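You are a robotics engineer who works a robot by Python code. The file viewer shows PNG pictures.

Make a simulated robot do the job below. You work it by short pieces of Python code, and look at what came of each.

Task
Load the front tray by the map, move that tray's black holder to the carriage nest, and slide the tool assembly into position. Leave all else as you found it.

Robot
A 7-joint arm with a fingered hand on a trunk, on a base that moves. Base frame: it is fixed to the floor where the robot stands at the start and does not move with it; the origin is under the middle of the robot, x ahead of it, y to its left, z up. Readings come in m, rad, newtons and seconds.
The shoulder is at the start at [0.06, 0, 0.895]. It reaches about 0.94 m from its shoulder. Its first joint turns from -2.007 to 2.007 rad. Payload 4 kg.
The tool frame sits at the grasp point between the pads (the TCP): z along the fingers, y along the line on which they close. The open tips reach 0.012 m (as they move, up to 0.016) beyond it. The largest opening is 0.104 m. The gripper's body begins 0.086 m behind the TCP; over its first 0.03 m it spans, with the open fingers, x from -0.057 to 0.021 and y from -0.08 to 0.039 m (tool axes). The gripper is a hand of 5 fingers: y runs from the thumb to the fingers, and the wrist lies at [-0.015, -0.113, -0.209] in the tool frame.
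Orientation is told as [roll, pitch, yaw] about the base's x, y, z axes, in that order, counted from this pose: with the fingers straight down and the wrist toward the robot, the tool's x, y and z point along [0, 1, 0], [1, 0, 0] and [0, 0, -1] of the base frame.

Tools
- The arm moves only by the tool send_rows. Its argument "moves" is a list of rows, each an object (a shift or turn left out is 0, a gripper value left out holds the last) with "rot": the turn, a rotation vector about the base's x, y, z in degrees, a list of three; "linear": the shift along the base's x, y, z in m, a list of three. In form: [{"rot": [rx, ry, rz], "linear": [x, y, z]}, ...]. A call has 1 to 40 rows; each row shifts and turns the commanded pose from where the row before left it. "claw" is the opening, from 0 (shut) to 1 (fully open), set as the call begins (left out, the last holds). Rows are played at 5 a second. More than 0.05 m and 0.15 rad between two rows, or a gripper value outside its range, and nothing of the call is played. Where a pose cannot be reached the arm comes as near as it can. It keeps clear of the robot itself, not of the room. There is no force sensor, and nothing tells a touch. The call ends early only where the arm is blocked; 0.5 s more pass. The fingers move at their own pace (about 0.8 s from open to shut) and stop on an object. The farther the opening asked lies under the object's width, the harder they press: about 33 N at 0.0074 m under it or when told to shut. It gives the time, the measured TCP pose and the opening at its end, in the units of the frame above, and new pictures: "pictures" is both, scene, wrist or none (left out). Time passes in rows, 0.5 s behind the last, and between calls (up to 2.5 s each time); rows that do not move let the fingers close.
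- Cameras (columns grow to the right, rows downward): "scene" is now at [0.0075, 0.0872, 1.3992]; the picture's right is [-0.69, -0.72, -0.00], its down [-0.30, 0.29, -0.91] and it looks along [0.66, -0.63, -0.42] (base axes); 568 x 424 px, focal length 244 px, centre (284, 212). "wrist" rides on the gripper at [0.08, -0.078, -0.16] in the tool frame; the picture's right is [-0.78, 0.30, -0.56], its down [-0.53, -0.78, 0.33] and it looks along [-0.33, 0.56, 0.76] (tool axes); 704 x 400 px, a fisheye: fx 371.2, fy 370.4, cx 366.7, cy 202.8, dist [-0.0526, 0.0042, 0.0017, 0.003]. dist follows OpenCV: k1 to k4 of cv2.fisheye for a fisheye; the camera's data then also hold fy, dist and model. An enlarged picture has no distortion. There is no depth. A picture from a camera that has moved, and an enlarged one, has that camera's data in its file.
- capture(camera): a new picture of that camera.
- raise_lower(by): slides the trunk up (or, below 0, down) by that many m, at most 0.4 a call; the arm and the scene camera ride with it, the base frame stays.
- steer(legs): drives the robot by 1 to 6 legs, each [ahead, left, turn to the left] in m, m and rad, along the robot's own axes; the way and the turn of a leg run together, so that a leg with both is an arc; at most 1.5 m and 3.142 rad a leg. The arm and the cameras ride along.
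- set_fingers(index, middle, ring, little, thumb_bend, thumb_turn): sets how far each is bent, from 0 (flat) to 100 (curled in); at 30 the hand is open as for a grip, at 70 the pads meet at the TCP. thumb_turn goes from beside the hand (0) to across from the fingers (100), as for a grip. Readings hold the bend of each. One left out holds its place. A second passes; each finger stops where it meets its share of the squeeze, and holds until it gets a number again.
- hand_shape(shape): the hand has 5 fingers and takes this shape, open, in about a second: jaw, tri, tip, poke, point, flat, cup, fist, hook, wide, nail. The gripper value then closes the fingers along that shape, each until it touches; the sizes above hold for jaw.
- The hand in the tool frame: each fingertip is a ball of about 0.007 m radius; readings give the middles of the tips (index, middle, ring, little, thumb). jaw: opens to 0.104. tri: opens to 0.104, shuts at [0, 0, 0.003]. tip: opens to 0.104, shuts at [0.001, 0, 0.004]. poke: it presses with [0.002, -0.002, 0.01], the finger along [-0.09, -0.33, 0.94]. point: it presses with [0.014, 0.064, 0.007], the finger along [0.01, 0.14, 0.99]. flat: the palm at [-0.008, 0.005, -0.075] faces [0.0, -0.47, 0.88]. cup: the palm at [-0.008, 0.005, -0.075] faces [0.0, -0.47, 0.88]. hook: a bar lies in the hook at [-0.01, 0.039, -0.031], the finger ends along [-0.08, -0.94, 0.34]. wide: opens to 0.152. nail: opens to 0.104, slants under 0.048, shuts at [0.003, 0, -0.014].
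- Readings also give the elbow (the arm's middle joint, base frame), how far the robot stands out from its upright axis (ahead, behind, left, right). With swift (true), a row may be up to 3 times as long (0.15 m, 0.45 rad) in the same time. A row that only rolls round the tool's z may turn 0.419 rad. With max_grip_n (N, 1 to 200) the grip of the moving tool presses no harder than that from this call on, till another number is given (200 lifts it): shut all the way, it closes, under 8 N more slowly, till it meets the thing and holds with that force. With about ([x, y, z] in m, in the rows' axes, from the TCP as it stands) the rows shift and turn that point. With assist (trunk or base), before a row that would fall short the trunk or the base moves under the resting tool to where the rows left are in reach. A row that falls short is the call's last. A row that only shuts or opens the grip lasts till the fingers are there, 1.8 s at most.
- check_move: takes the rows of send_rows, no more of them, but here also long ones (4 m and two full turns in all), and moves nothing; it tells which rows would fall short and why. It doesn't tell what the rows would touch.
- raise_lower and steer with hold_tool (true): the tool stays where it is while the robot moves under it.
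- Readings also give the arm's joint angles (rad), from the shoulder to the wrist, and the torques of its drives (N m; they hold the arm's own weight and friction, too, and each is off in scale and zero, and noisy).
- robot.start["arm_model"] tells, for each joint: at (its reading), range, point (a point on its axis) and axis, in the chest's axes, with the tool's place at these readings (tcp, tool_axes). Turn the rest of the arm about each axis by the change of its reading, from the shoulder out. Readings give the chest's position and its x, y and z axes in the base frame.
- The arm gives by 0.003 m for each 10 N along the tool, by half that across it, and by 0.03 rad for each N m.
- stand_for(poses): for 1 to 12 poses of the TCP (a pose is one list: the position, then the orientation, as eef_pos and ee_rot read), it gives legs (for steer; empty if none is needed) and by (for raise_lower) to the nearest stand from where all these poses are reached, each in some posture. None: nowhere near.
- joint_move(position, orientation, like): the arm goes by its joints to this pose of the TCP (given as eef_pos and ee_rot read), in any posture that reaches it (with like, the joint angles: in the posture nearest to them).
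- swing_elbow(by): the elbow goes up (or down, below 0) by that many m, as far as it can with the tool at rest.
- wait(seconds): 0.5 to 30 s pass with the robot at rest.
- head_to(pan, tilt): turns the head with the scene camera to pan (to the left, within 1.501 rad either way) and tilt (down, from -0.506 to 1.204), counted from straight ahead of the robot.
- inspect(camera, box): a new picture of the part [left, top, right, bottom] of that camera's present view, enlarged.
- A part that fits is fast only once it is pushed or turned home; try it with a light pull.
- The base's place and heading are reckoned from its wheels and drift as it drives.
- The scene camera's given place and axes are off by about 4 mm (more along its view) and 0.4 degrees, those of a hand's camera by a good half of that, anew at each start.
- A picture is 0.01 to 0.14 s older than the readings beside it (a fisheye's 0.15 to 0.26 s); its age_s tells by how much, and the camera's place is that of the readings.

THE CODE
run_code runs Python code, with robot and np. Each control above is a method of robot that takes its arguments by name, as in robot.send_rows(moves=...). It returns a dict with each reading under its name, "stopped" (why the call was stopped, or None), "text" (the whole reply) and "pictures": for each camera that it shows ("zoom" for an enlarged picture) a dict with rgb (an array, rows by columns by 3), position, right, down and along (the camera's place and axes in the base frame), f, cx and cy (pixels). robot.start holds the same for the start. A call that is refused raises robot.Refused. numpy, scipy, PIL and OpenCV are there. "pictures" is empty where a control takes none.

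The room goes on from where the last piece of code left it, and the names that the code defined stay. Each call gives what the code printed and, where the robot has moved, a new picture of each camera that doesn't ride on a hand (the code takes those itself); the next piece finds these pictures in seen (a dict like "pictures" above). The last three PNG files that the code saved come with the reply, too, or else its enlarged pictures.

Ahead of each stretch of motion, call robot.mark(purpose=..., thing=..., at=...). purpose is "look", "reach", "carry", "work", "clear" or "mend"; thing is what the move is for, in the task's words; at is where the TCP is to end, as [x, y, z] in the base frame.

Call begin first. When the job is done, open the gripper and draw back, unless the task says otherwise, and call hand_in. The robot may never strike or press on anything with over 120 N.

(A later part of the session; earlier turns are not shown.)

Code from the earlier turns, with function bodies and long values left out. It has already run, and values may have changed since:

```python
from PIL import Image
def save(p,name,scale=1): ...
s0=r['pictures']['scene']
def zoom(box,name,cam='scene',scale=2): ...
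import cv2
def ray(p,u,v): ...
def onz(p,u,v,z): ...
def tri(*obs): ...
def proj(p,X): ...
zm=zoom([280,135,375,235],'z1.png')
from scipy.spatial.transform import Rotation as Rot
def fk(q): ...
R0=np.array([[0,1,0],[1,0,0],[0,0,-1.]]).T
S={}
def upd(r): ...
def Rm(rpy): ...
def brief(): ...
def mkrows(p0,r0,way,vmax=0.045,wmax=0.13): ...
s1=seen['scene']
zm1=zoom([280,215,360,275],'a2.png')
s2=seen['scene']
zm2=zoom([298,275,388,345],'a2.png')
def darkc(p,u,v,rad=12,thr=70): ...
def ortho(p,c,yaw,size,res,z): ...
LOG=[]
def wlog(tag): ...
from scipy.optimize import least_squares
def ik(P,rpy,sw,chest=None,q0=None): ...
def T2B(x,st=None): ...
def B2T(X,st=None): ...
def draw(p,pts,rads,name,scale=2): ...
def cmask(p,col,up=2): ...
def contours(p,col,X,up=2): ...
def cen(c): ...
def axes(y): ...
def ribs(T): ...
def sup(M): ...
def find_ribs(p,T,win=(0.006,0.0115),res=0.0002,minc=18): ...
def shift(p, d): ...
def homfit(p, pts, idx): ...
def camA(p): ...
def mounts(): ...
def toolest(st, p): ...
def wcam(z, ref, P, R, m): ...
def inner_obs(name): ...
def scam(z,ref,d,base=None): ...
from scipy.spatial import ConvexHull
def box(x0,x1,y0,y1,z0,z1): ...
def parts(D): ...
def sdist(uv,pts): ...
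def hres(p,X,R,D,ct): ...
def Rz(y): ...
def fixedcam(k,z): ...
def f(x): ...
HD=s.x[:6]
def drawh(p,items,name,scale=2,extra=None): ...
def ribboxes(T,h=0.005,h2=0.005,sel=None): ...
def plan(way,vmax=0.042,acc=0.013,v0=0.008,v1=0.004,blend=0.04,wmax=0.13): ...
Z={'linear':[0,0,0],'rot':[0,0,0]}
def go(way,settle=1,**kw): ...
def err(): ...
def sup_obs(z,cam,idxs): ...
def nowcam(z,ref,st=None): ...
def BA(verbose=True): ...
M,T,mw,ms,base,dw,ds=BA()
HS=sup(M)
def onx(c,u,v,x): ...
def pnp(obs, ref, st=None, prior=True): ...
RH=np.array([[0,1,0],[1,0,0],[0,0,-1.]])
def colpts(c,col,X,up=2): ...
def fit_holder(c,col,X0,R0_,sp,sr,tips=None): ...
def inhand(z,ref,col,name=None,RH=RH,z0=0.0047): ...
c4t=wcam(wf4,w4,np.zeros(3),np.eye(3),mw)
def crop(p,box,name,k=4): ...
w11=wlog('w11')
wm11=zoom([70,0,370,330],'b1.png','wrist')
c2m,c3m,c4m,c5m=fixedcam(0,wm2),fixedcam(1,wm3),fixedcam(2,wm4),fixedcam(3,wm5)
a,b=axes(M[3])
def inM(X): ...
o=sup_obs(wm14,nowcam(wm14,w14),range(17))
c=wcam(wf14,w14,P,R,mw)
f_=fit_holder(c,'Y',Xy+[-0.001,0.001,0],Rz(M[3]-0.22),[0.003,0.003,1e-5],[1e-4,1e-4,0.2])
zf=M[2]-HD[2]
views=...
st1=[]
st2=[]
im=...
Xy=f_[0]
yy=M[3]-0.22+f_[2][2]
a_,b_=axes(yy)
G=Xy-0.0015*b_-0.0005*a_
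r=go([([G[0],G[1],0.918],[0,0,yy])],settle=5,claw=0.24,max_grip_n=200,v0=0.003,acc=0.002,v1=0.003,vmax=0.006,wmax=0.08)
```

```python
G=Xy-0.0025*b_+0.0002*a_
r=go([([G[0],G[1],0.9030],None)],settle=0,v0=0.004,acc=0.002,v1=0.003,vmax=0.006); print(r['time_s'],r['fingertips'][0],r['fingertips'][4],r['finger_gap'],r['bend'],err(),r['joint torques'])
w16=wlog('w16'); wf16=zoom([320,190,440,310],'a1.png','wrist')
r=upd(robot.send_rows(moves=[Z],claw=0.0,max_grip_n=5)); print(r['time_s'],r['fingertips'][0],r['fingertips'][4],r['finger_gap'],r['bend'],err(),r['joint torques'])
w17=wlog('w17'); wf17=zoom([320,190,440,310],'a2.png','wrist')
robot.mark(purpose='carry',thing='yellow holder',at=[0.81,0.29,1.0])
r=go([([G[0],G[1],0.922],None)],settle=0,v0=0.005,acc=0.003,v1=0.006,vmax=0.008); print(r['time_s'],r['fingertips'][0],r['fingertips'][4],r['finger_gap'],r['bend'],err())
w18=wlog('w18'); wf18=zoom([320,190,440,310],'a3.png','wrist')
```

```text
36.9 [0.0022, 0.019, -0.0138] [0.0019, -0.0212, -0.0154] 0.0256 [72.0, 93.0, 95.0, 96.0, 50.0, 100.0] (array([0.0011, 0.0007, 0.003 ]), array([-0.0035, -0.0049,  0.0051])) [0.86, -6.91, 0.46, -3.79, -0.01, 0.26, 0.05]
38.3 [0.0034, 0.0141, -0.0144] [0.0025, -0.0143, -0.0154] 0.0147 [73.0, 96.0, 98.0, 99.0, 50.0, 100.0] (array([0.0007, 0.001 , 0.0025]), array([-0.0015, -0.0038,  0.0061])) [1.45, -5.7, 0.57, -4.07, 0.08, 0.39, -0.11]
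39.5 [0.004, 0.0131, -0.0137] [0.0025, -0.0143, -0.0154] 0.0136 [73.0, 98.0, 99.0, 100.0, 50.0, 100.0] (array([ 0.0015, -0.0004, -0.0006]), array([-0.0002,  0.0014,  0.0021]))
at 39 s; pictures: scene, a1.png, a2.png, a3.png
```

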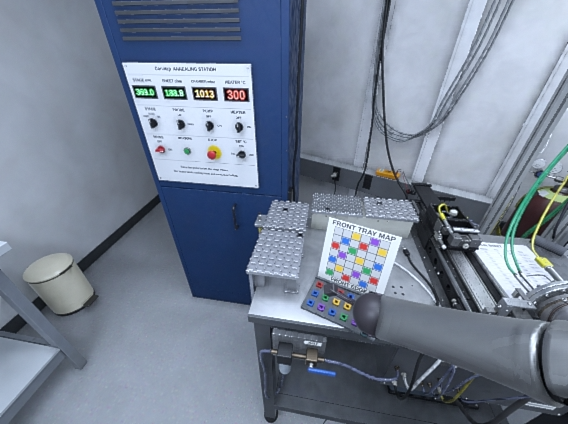

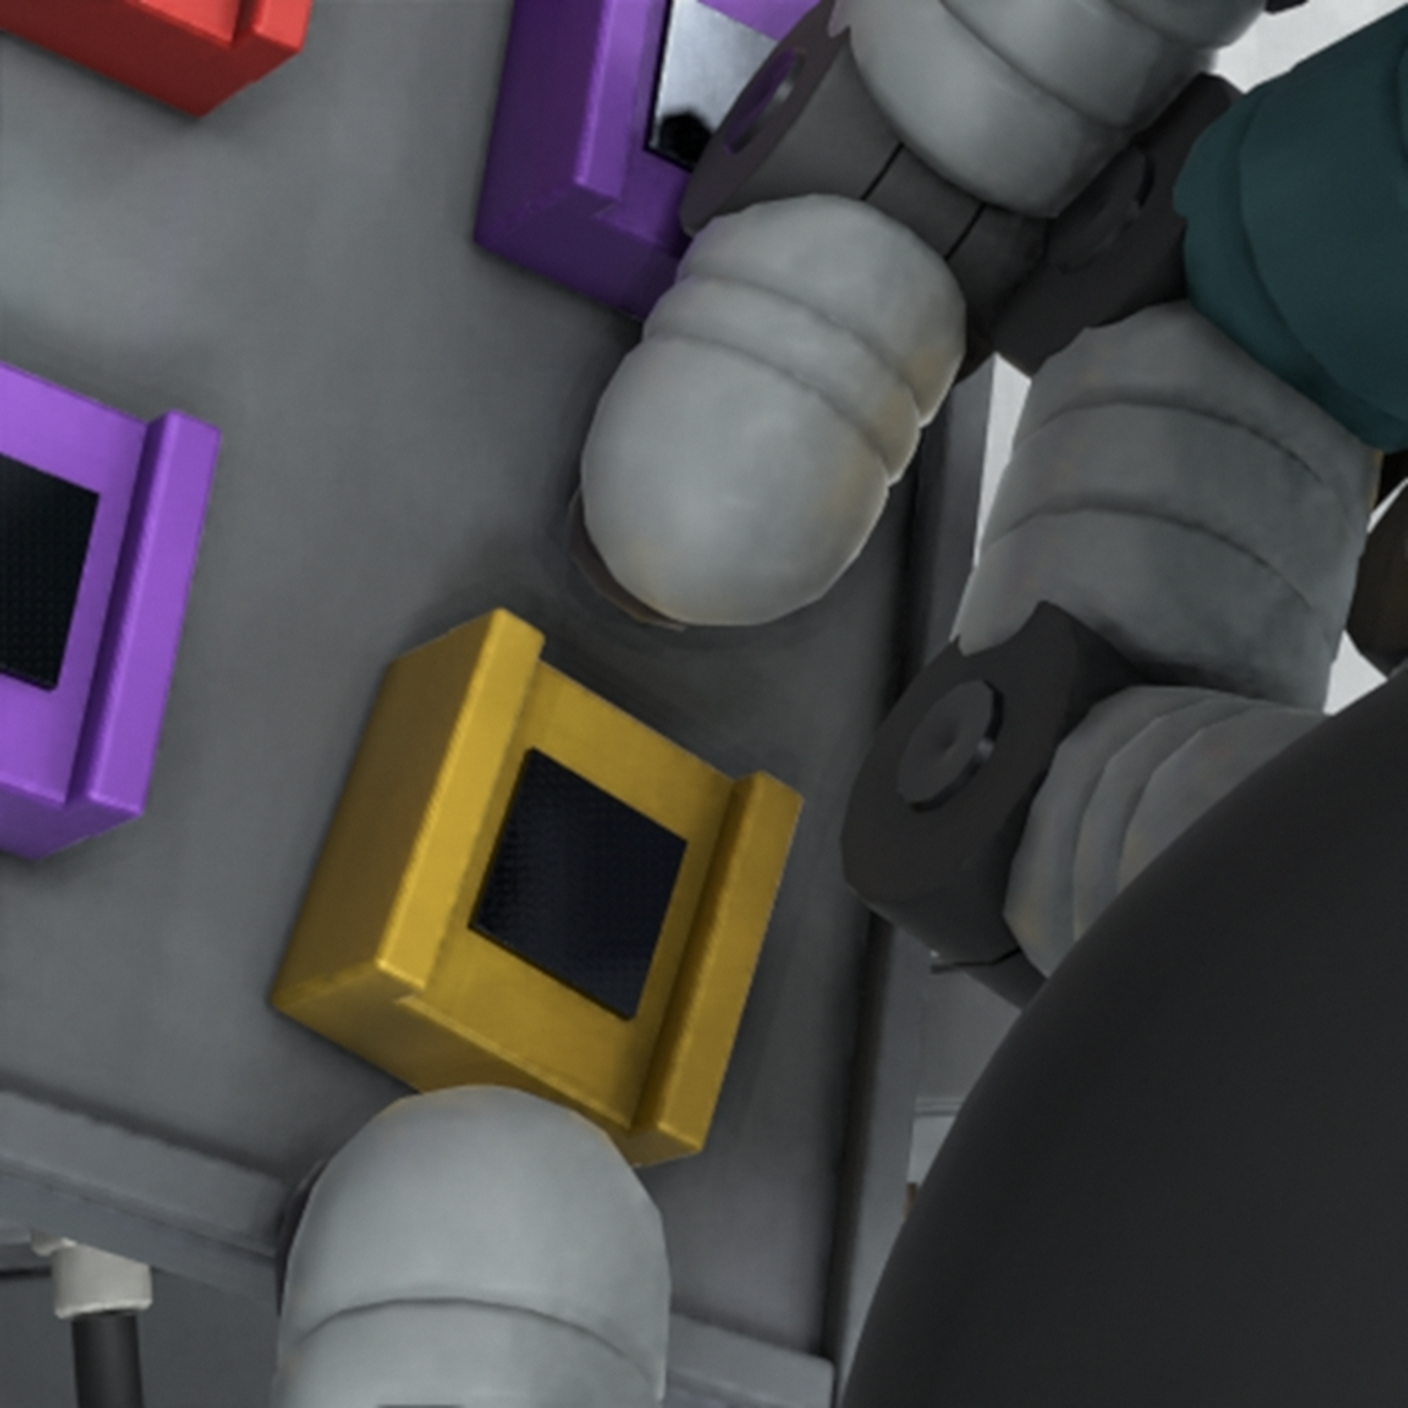

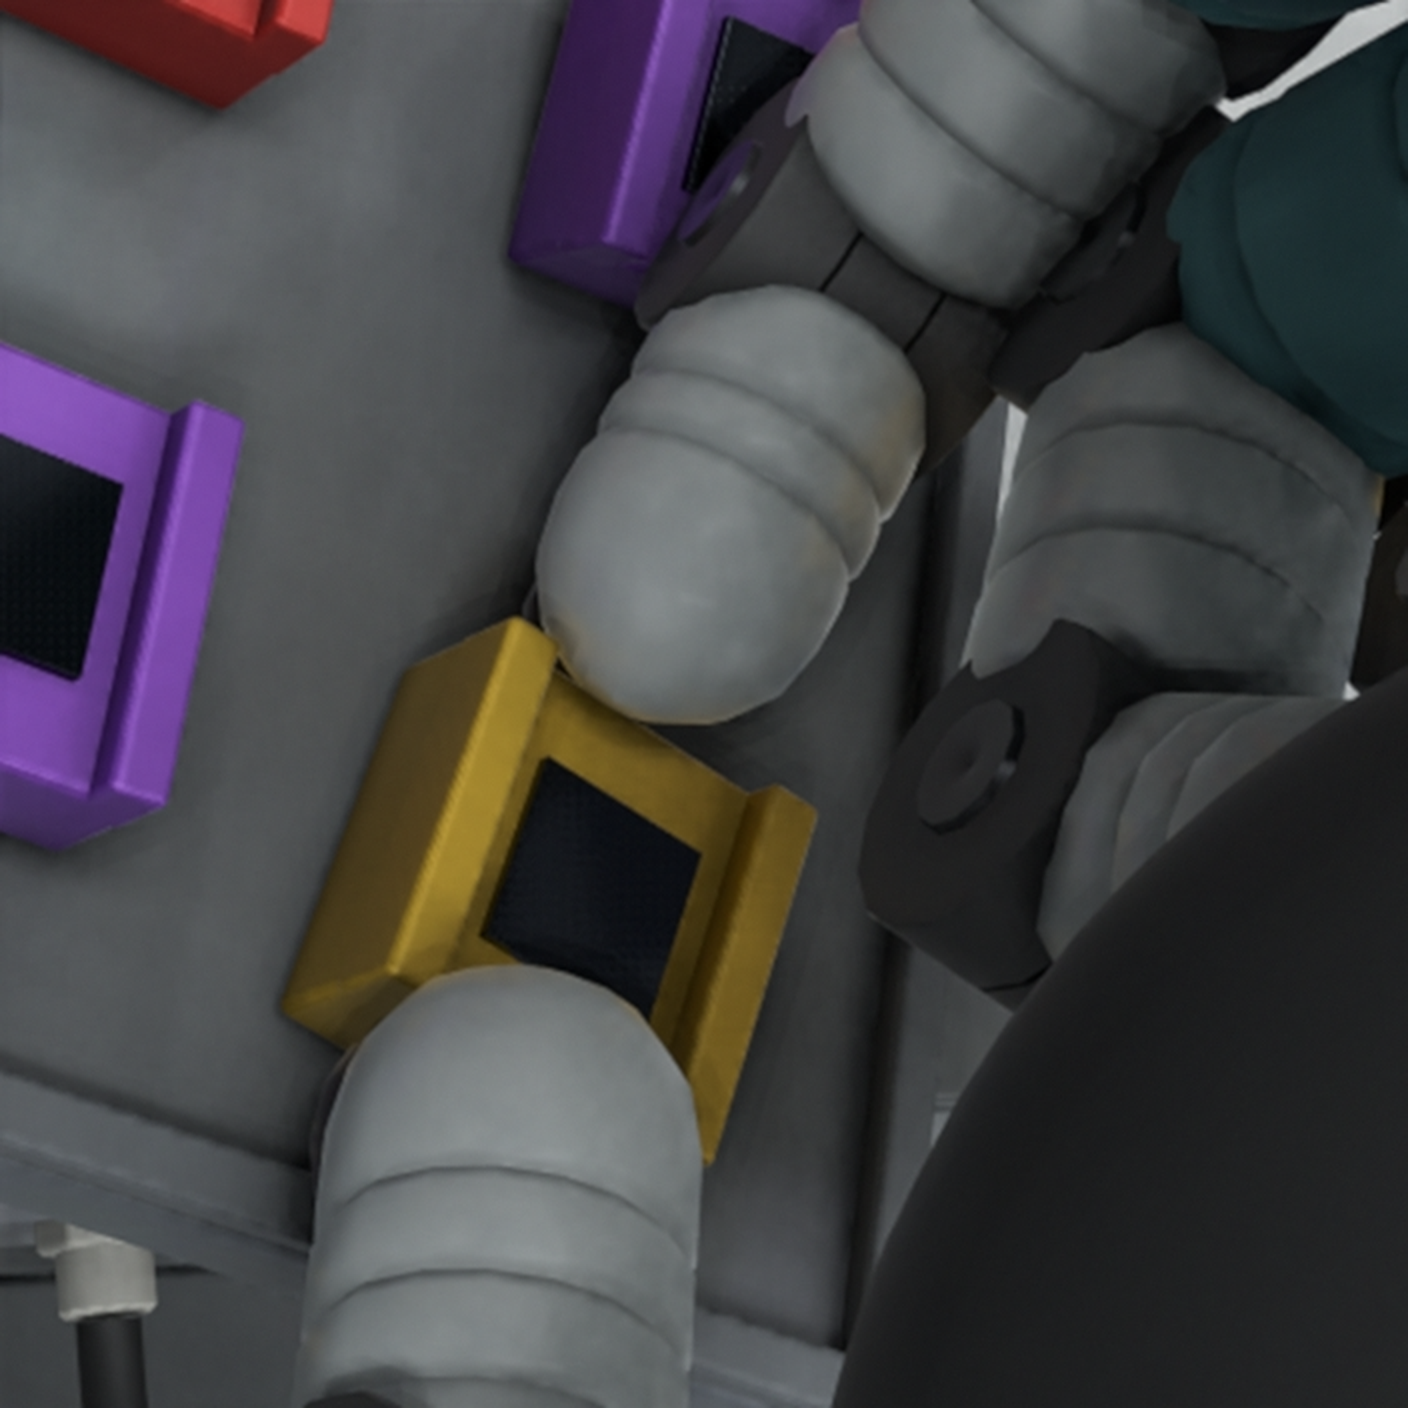

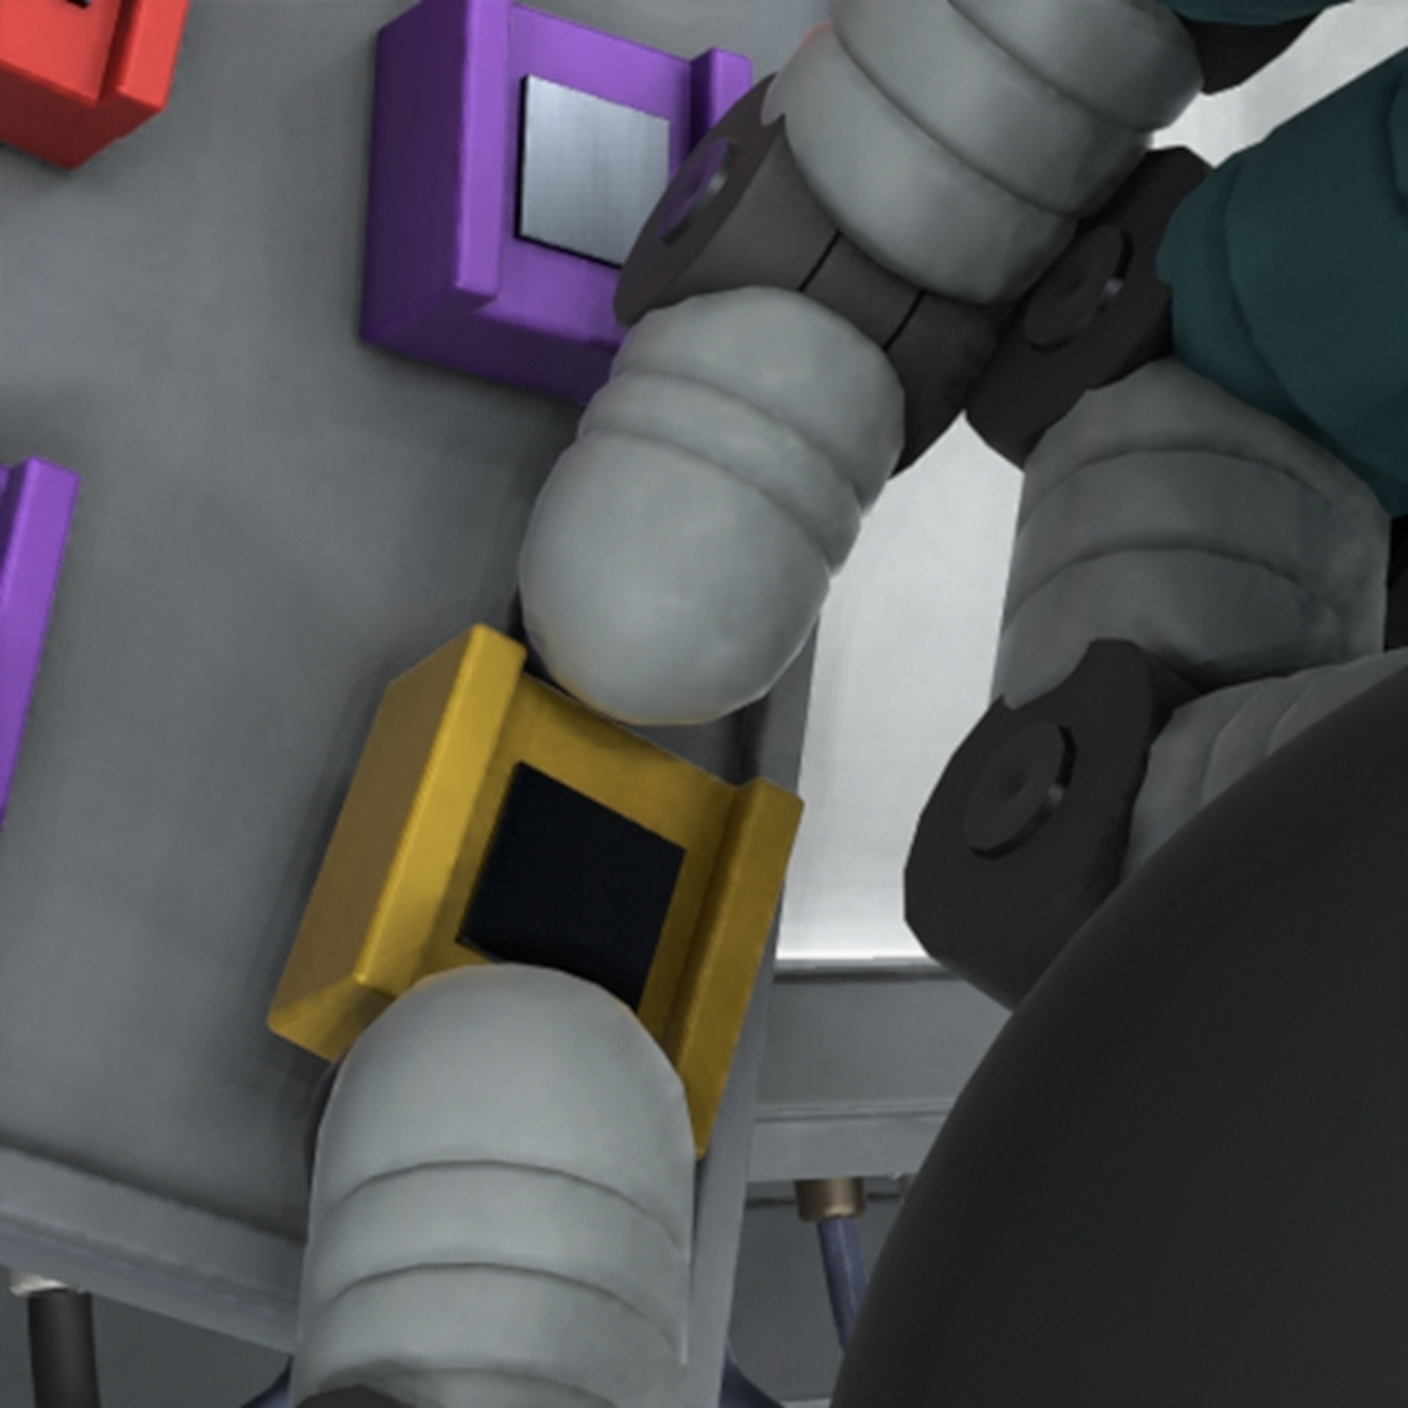

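```python
def inhand(z,ref,col,name=None,RH=RH,z0=-0.0115,sz=0.0007):
    c=wcam(z,ref,np.zeros(3),np.eye(3),mw);tips=np.array(S['fingertips'])[[0,4]]
    X0=np.array([0.002,tips[:,1].mean(),z0])
    out=fit_holder(c,col,X0,RH,[0.002,0.0015,sz],[0.1,0.2,0.1],tips)
    if out is not None and name: drawh(c,[out[:2]],name,scale=1)
    return out
st17=[l for l in LOG if l[0]=='w17'][0][1]
print('holder in tool at grasp',B2T(Xy,st17))
for z,rf,n in[(wf17,w17,None),(wf18,w18,'a1.png')]:
    o=inhand(z,rf,'Y',n); print(o[0],np.degrees(o[2]),o[3])
r=upd(robot.wait(seconds=1.0)); print(r['fingertips'][0],r['fingertips'][4],r['finger_gap'],r['bend'])
w19=wlog('w19'); wf19=zoom([320,190,440,310],'a2.png','wrist')
o=inhand(wf19,w19,'Y','a3.png'); print(o[0],np.degrees(o[2]),o[3])
```

```text
holder in tool at grasp [ 0.0013 -0.0001 -0.0119]
[ 0.0013 -0.001  -0.0133] [4.3212 0.0565 2.6777] 0.7186700767263428
[ 0.0018 -0.0012 -0.0127] [ 5.4454 -6.2415  1.6105] 0.7659033078880407
[0.004, 0.0131, -0.0137] [0.0025, -0.0143, -0.0154] 0.0136 [73.0, 97.0, 99.0, 100.0, 50.0, 100.0]
[ 0.0017 -0.0011 -0.0124] [ 5.5217 -6.2681  1.573 ] 0.7563451776649747
at 40 s; pictures: scene, a1.png, a2.png, a3.png
```

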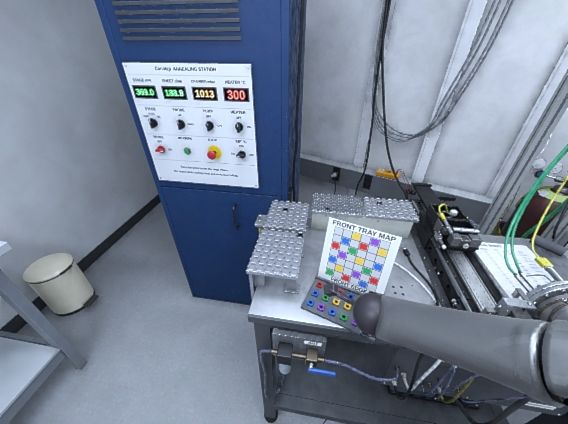

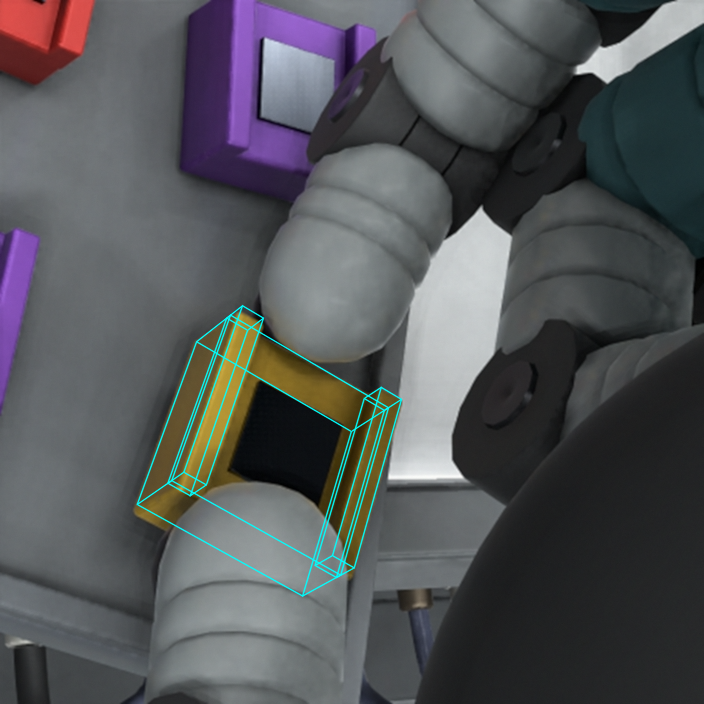

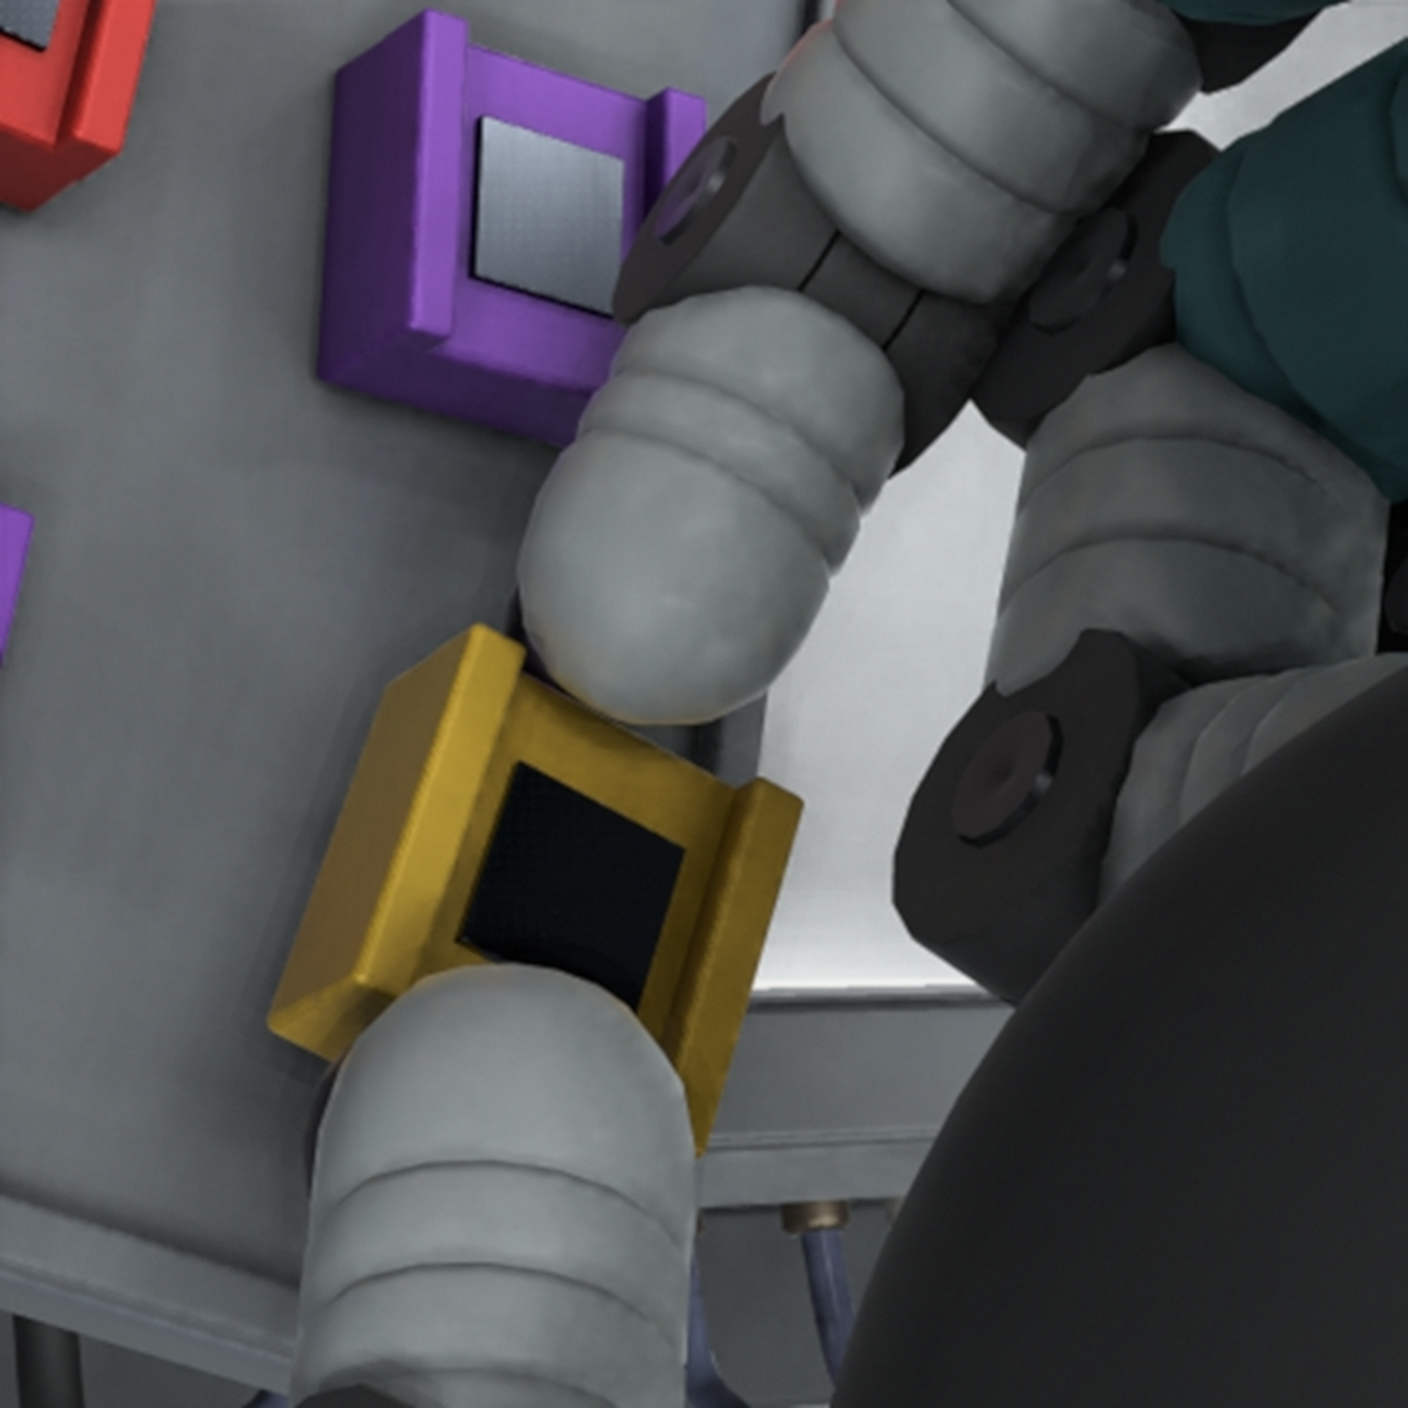

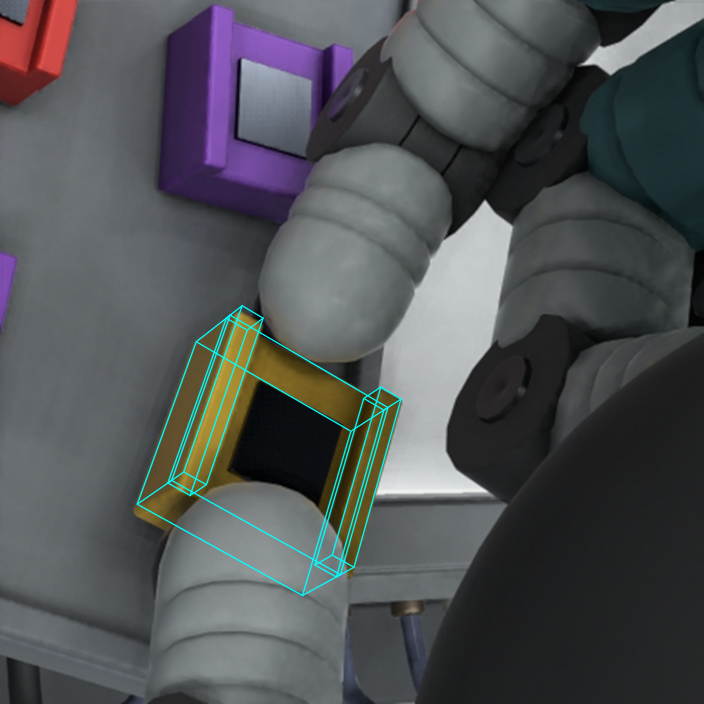

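```python
def kp(D):
    L,W,Hb,Hr,wr,s=D
    return {'LTfl':[L/2,W/2,Hr],'LTfr':[L/2,W/2-wr,Hr],'LTnl':[-L/2,W/2,Hr],'LTnr':[-L/2,W/2-wr,Hr],'Bnl':[-L/2,W/2,-Hb],'Bfl':[L/2,W/2,-Hb],'RTfl':[L/2,-W/2+wr,Hr],'RTfr':[L/2,-W/2,Hr],'RTnr':[-L/2,-W/2,Hr],'Sfl':[s/2,s/2,0],'Sfr':[s/2,-s/2,0],'Snl':[-s/2,s/2,0],'Snr':[-s/2,-s/2,0]}
k16={'LTfl':(497,607),'LTfr':(545,635),'LTnl':(380,966),'LTnr':(422,991),'Bnl':(270,1001),'Bfl':(392,661),'RTfl':(763,771),'RTfr':(804,798),'RTnr':(700,1151),'Sfl':(534,748),'Sfr':(688,841),'Snl':(472,924),'Snr':(630,1018)}
k19={'LTfl':(478,623),'LTfr':(526,650),'LTnl':(358,981),'Bnl':(267,1025),'Bfl':(387,684),'RTfl':(760,778),'RTfr':(804,803),'RTnr':(706,1157),'Sfl':(521,762),'Sfr':(686,850),'Snl':(459,938)}
st16=[l for l in LOG if l[0]=='w16'][0][1]
c16=nowcam(wf16,w16,st16)
def f(x):
    K=kp(x[:6]);X=np.r_[x[6:8],M[2]];R=Rz(x[8])
    return np.r_[(proj(c16,X+np.array([K[k] for k in k16])@R.T)-(np.array(list(k16.values()))/2-0.25)).ravel(),(x[:6]-HD)/0.002]
s=least_squares(f,np.r_[HD,Xy[:2],yy],x_scale=0.001);print(np.round(s.x,5).tolist(),s.fun.std());HD2=s.x[:6]
c19=wcam(wf19,w19,np.zeros(3),np.eye(3),mw)
for D in(HD,HD2):
    def f(x):
        K=kp(D);R=Rot.from_rotvec(x[3:]).as_matrix()@RH
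        return (proj(c19,x[:3]+np.array([K[k] for k in k19])@R.T)-(np.array(list(k19.values()))/2-0.25)).ravel()
    s=least_squares(f,[0.002,0,-0.012,0,0,0],x_scale=0.001);print(s.x[:3],np.degrees(s.x[3:]),s.fun.std())
```

```text
[0.01775, 0.01772, 0.0077, 0.00134, 0.00244, 0.00891, 0.65718, -0.00108, -0.60525] 0.7283696855688638
[ 0.0025 -0.0026 -0.0141] [ 1.0556 -5.8398 -0.7814] 1.9616291712791303
[ 0.0009 -0.001  -0.0115] [ 0.7883 -5.767  -0.8229] 0.6691005814472115
at 40 s; pictures: none, as the robot has not moved
```

```python
HD=np.array([0.01775,0.01775,0.0077,0.00135,0.00245,0.0089])
def parts(D):
    L,W,Hb,Hr,wr,s=D
    return [box(-L/2,L/2,-W/2,W/2,-Hb,-0.00045),box(-L/2,L/2,W/2-wr,W/2,-Hb,Hr),box(-L/2,L/2,-W/2,-W/2+wr,-Hb,Hr)],np.array([[s/2,s/2,0],[s/2,-s/2,0],[-s/2,-s/2,0],[-s/2,s/2,0]])
EDG=[(i,i|j) for i in range(8) for j in(1,2,4) if not i&j]
def chroma(c,col):
    im=cv2.GaussianBlur(c['rgb'].astype(np.float32),(0,0),0.7);R,G,B=im[...,0],im[...,1],im[...,2]
    v={'R':R-np.maximum(G,B),'G':G-np.maximum(R,B),'B':B-np.maximum(R,G*1.0)*0.5-R*0.5,'Y':np.minimum(R,G)-B,'P':np.minimum(R,B)-G}[col]
    return np.sqrt(np.clip(v,0,None)+8).astype(np.float32)
def sil(c,X,R,step=0.0006):
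    bs=parts(HD)[0];s=HD[5];out=[]
    for group,sg in((bs,1),([box(-s/2,s/2,-s/2,s/2,-0.00045,0)],-1)):
        uvs=[proj(c,X+b@R.T) for b in group];eqs=[ConvexHull(u).equations for u in uvs]
        for b,eq in zip(group,eqs):
            for i,j in EDG:
                n=max(2,int(np.linalg.norm(b[i]-b[j])/step));t=(np.arange(n)+0.5)/n
                Pm=b[i]+t[:,None]*(b[j]-b[i]);uv=proj(c,X+Pm@R.T)
                own=uv@eq[:,:2].T+eq[:,2]
                sd=np.min([(uv@e[:,:2].T+e[:,2]).max(1) for e in eqs],0)
                for k in np.where(sd>-0.02)[0]: out.append(np.r_[Pm[k],sg*eq[own[k].argmax(),:2]])
    return np.array(out)
def edgefit(c,col,X0,R0_,sp,sr,tips=None,ranges=(0.003,0.002,0.001,0.0006,0.0004),x0=None):
    ch=chroma(c,col);x=np.zeros(6) if x0 is None else np.array(x0,float);sg=np.r_[sp,sr]
    pix=c['f']/abs((X0-c['position'])@c['along'])
    for rg in ranges:
        X=X0+x[:3];R=Rot.from_rotvec(x[3:]).as_matrix()@R0_
        E=sil(c,X,R);uv=proj(c,X+E[:,:3]@R.T);N=E[:,3:];t=np.arange(-rg*pix-1,rg*pix+1.01,0.25)
        q=(uv[:,None]+t[None,:,None]*N[:,None]).astype(np.float32)
        pr=cv2.remap(ch,q[...,0],q[...,1],cv2.INTER_LINEAR,borderMode=cv2.BORDER_REPLICATE)
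        g=pr[:,:-8]-pr[:,8:];tt=t[4:-4];k=g.argmax(1);ii=np.arange(len(k))
        ok=(g[ii,k]>0.55)&(k>0)&(k<len(tt)-1)&(pr[ii,np.minimum(k+20,len(t)-1)]<5.8)
        tg=uv+tt[k][:,None]*N
        if tips is not None:
            for tp,rr in zip(tips,(0.0078,0.0092)): ok&=np.linalg.norm(tg-proj(c,tp),axis=1)>rr*c['f']/abs((tp-c['position'])@c['along'])
        if ok.sum()<20: return None
        def res(x):
            R=Rot.from_rotvec(x[3:]).as_matrix()@R0_
            return ((proj(c,X0+x[:3]+E[ok,:3]@R.T)-tg[ok])*N[ok]).sum(1)/pix
        fs=max(rg/3,0.00012)
        s=least_squares(lambda x:np.r_[np.sign(res(x))*np.sqrt(np.log1p((res(x)/fs)**2))*fs/0.0003,x/sg],x,x_scale=sg);x=s.x
    e=res(x)
    return X0+x[:3],Rot.from_rotvec(x[3:]).as_matrix()@R0_,x[3:],(int(ok.sum()),len(ok),round(float(np.median(np.abs(e))*1000),3))
def inhand(z,ref,col,name=None,RH=RH,z0=-0.0118,sz=0.0006,X0=None):
    c=wcam(z,ref,np.zeros(3),np.eye(3),mw);tips=np.array(S['fingertips'])[[0,4]]
    if X0 is None: X0=np.array([0.002,tips[:,1].mean(),z0])
    out=edgefit(c,col,X0,RH,[0.002,0.0015,sz],[0.1,0.2,0.1],tips)
    if out is not None and name: drawh(c,[out[:2]],name,scale=1)
    return out
o=inhand(wf19,w19,'Y','a3.png'); print(o[0],np.degrees(o[2]),o[3])
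def cell(r,c_):
    a,b=axes(T[3]);return T[:3]+(4-r)*T[4]*a+(3.5-c_)*T[5]*b
def placepose(h,target,yaw):
    # h: holder pose in the tool; target: where the middle of its body is to be
    R=Rz(yaw)@h[1].T; mid=h[0]+h[1]@np.array([0,0,-0.0045])
    return np.array(target)-R@mid,R
hy=o
Pp,Rp=placepose(hy,cell(4,4)+[0,0,0.0032+0.008],T[3]); print(Pp,Rot.from_matrix(Rp@R0.T).as_euler('xyz',degrees=True))
robot.mark(purpose='carry',thing='yellow holder',at=(Pp-[0,0,0.01]).tolist())
r=go([([0.665,0.01,1.025],None),([0.745,0.17,1.035],[0,0,-0.3]),(Pp+[0,0,0.025],Rp,0.02),(Pp,Rp)],settle=2); print(r['time_s'],r['finger_gap'],err());brief()
w20=wlog('w20'); wf20=zoom([320,190,440,310],'a1.png','wrist'); wt20=zoom([180,60,440,400],'a2.png','wrist')
o=inhand(wf20,w20,'Y','a3.png'); print(o[0],np.degrees(o[2]),o[3])
```

```text
[ 0.0012 -0.0013 -0.0121] [ 1.1743 -4.9277 -0.7178] (165, 271, 0.04)
[0.8583 0.2349 1.0065] [ 4.9356 -1.142  -7.6566]
44.4 0.0116 (array([-0.0003, -0.0011,  0.0002]), array([ 0.0006, -0.0022, -0.0023]))
t 44.4 pos [0.858, 0.2338, 1.0067] rot [0.087, -0.022, -0.136] gap 0.0116 q [0.417, 0.698, 1.189, 1.628, -1.326, 0.946, 1.354] elbow [0.5216, -0.0433, 1.3104]
[ 0.0013 -0.0021 -0.0115] [ 0.2721 -8.6285  2.1951] (170, 271, 0.026)
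at 44 s; pictures: scene, a1.png, a2.png, a3.png
```

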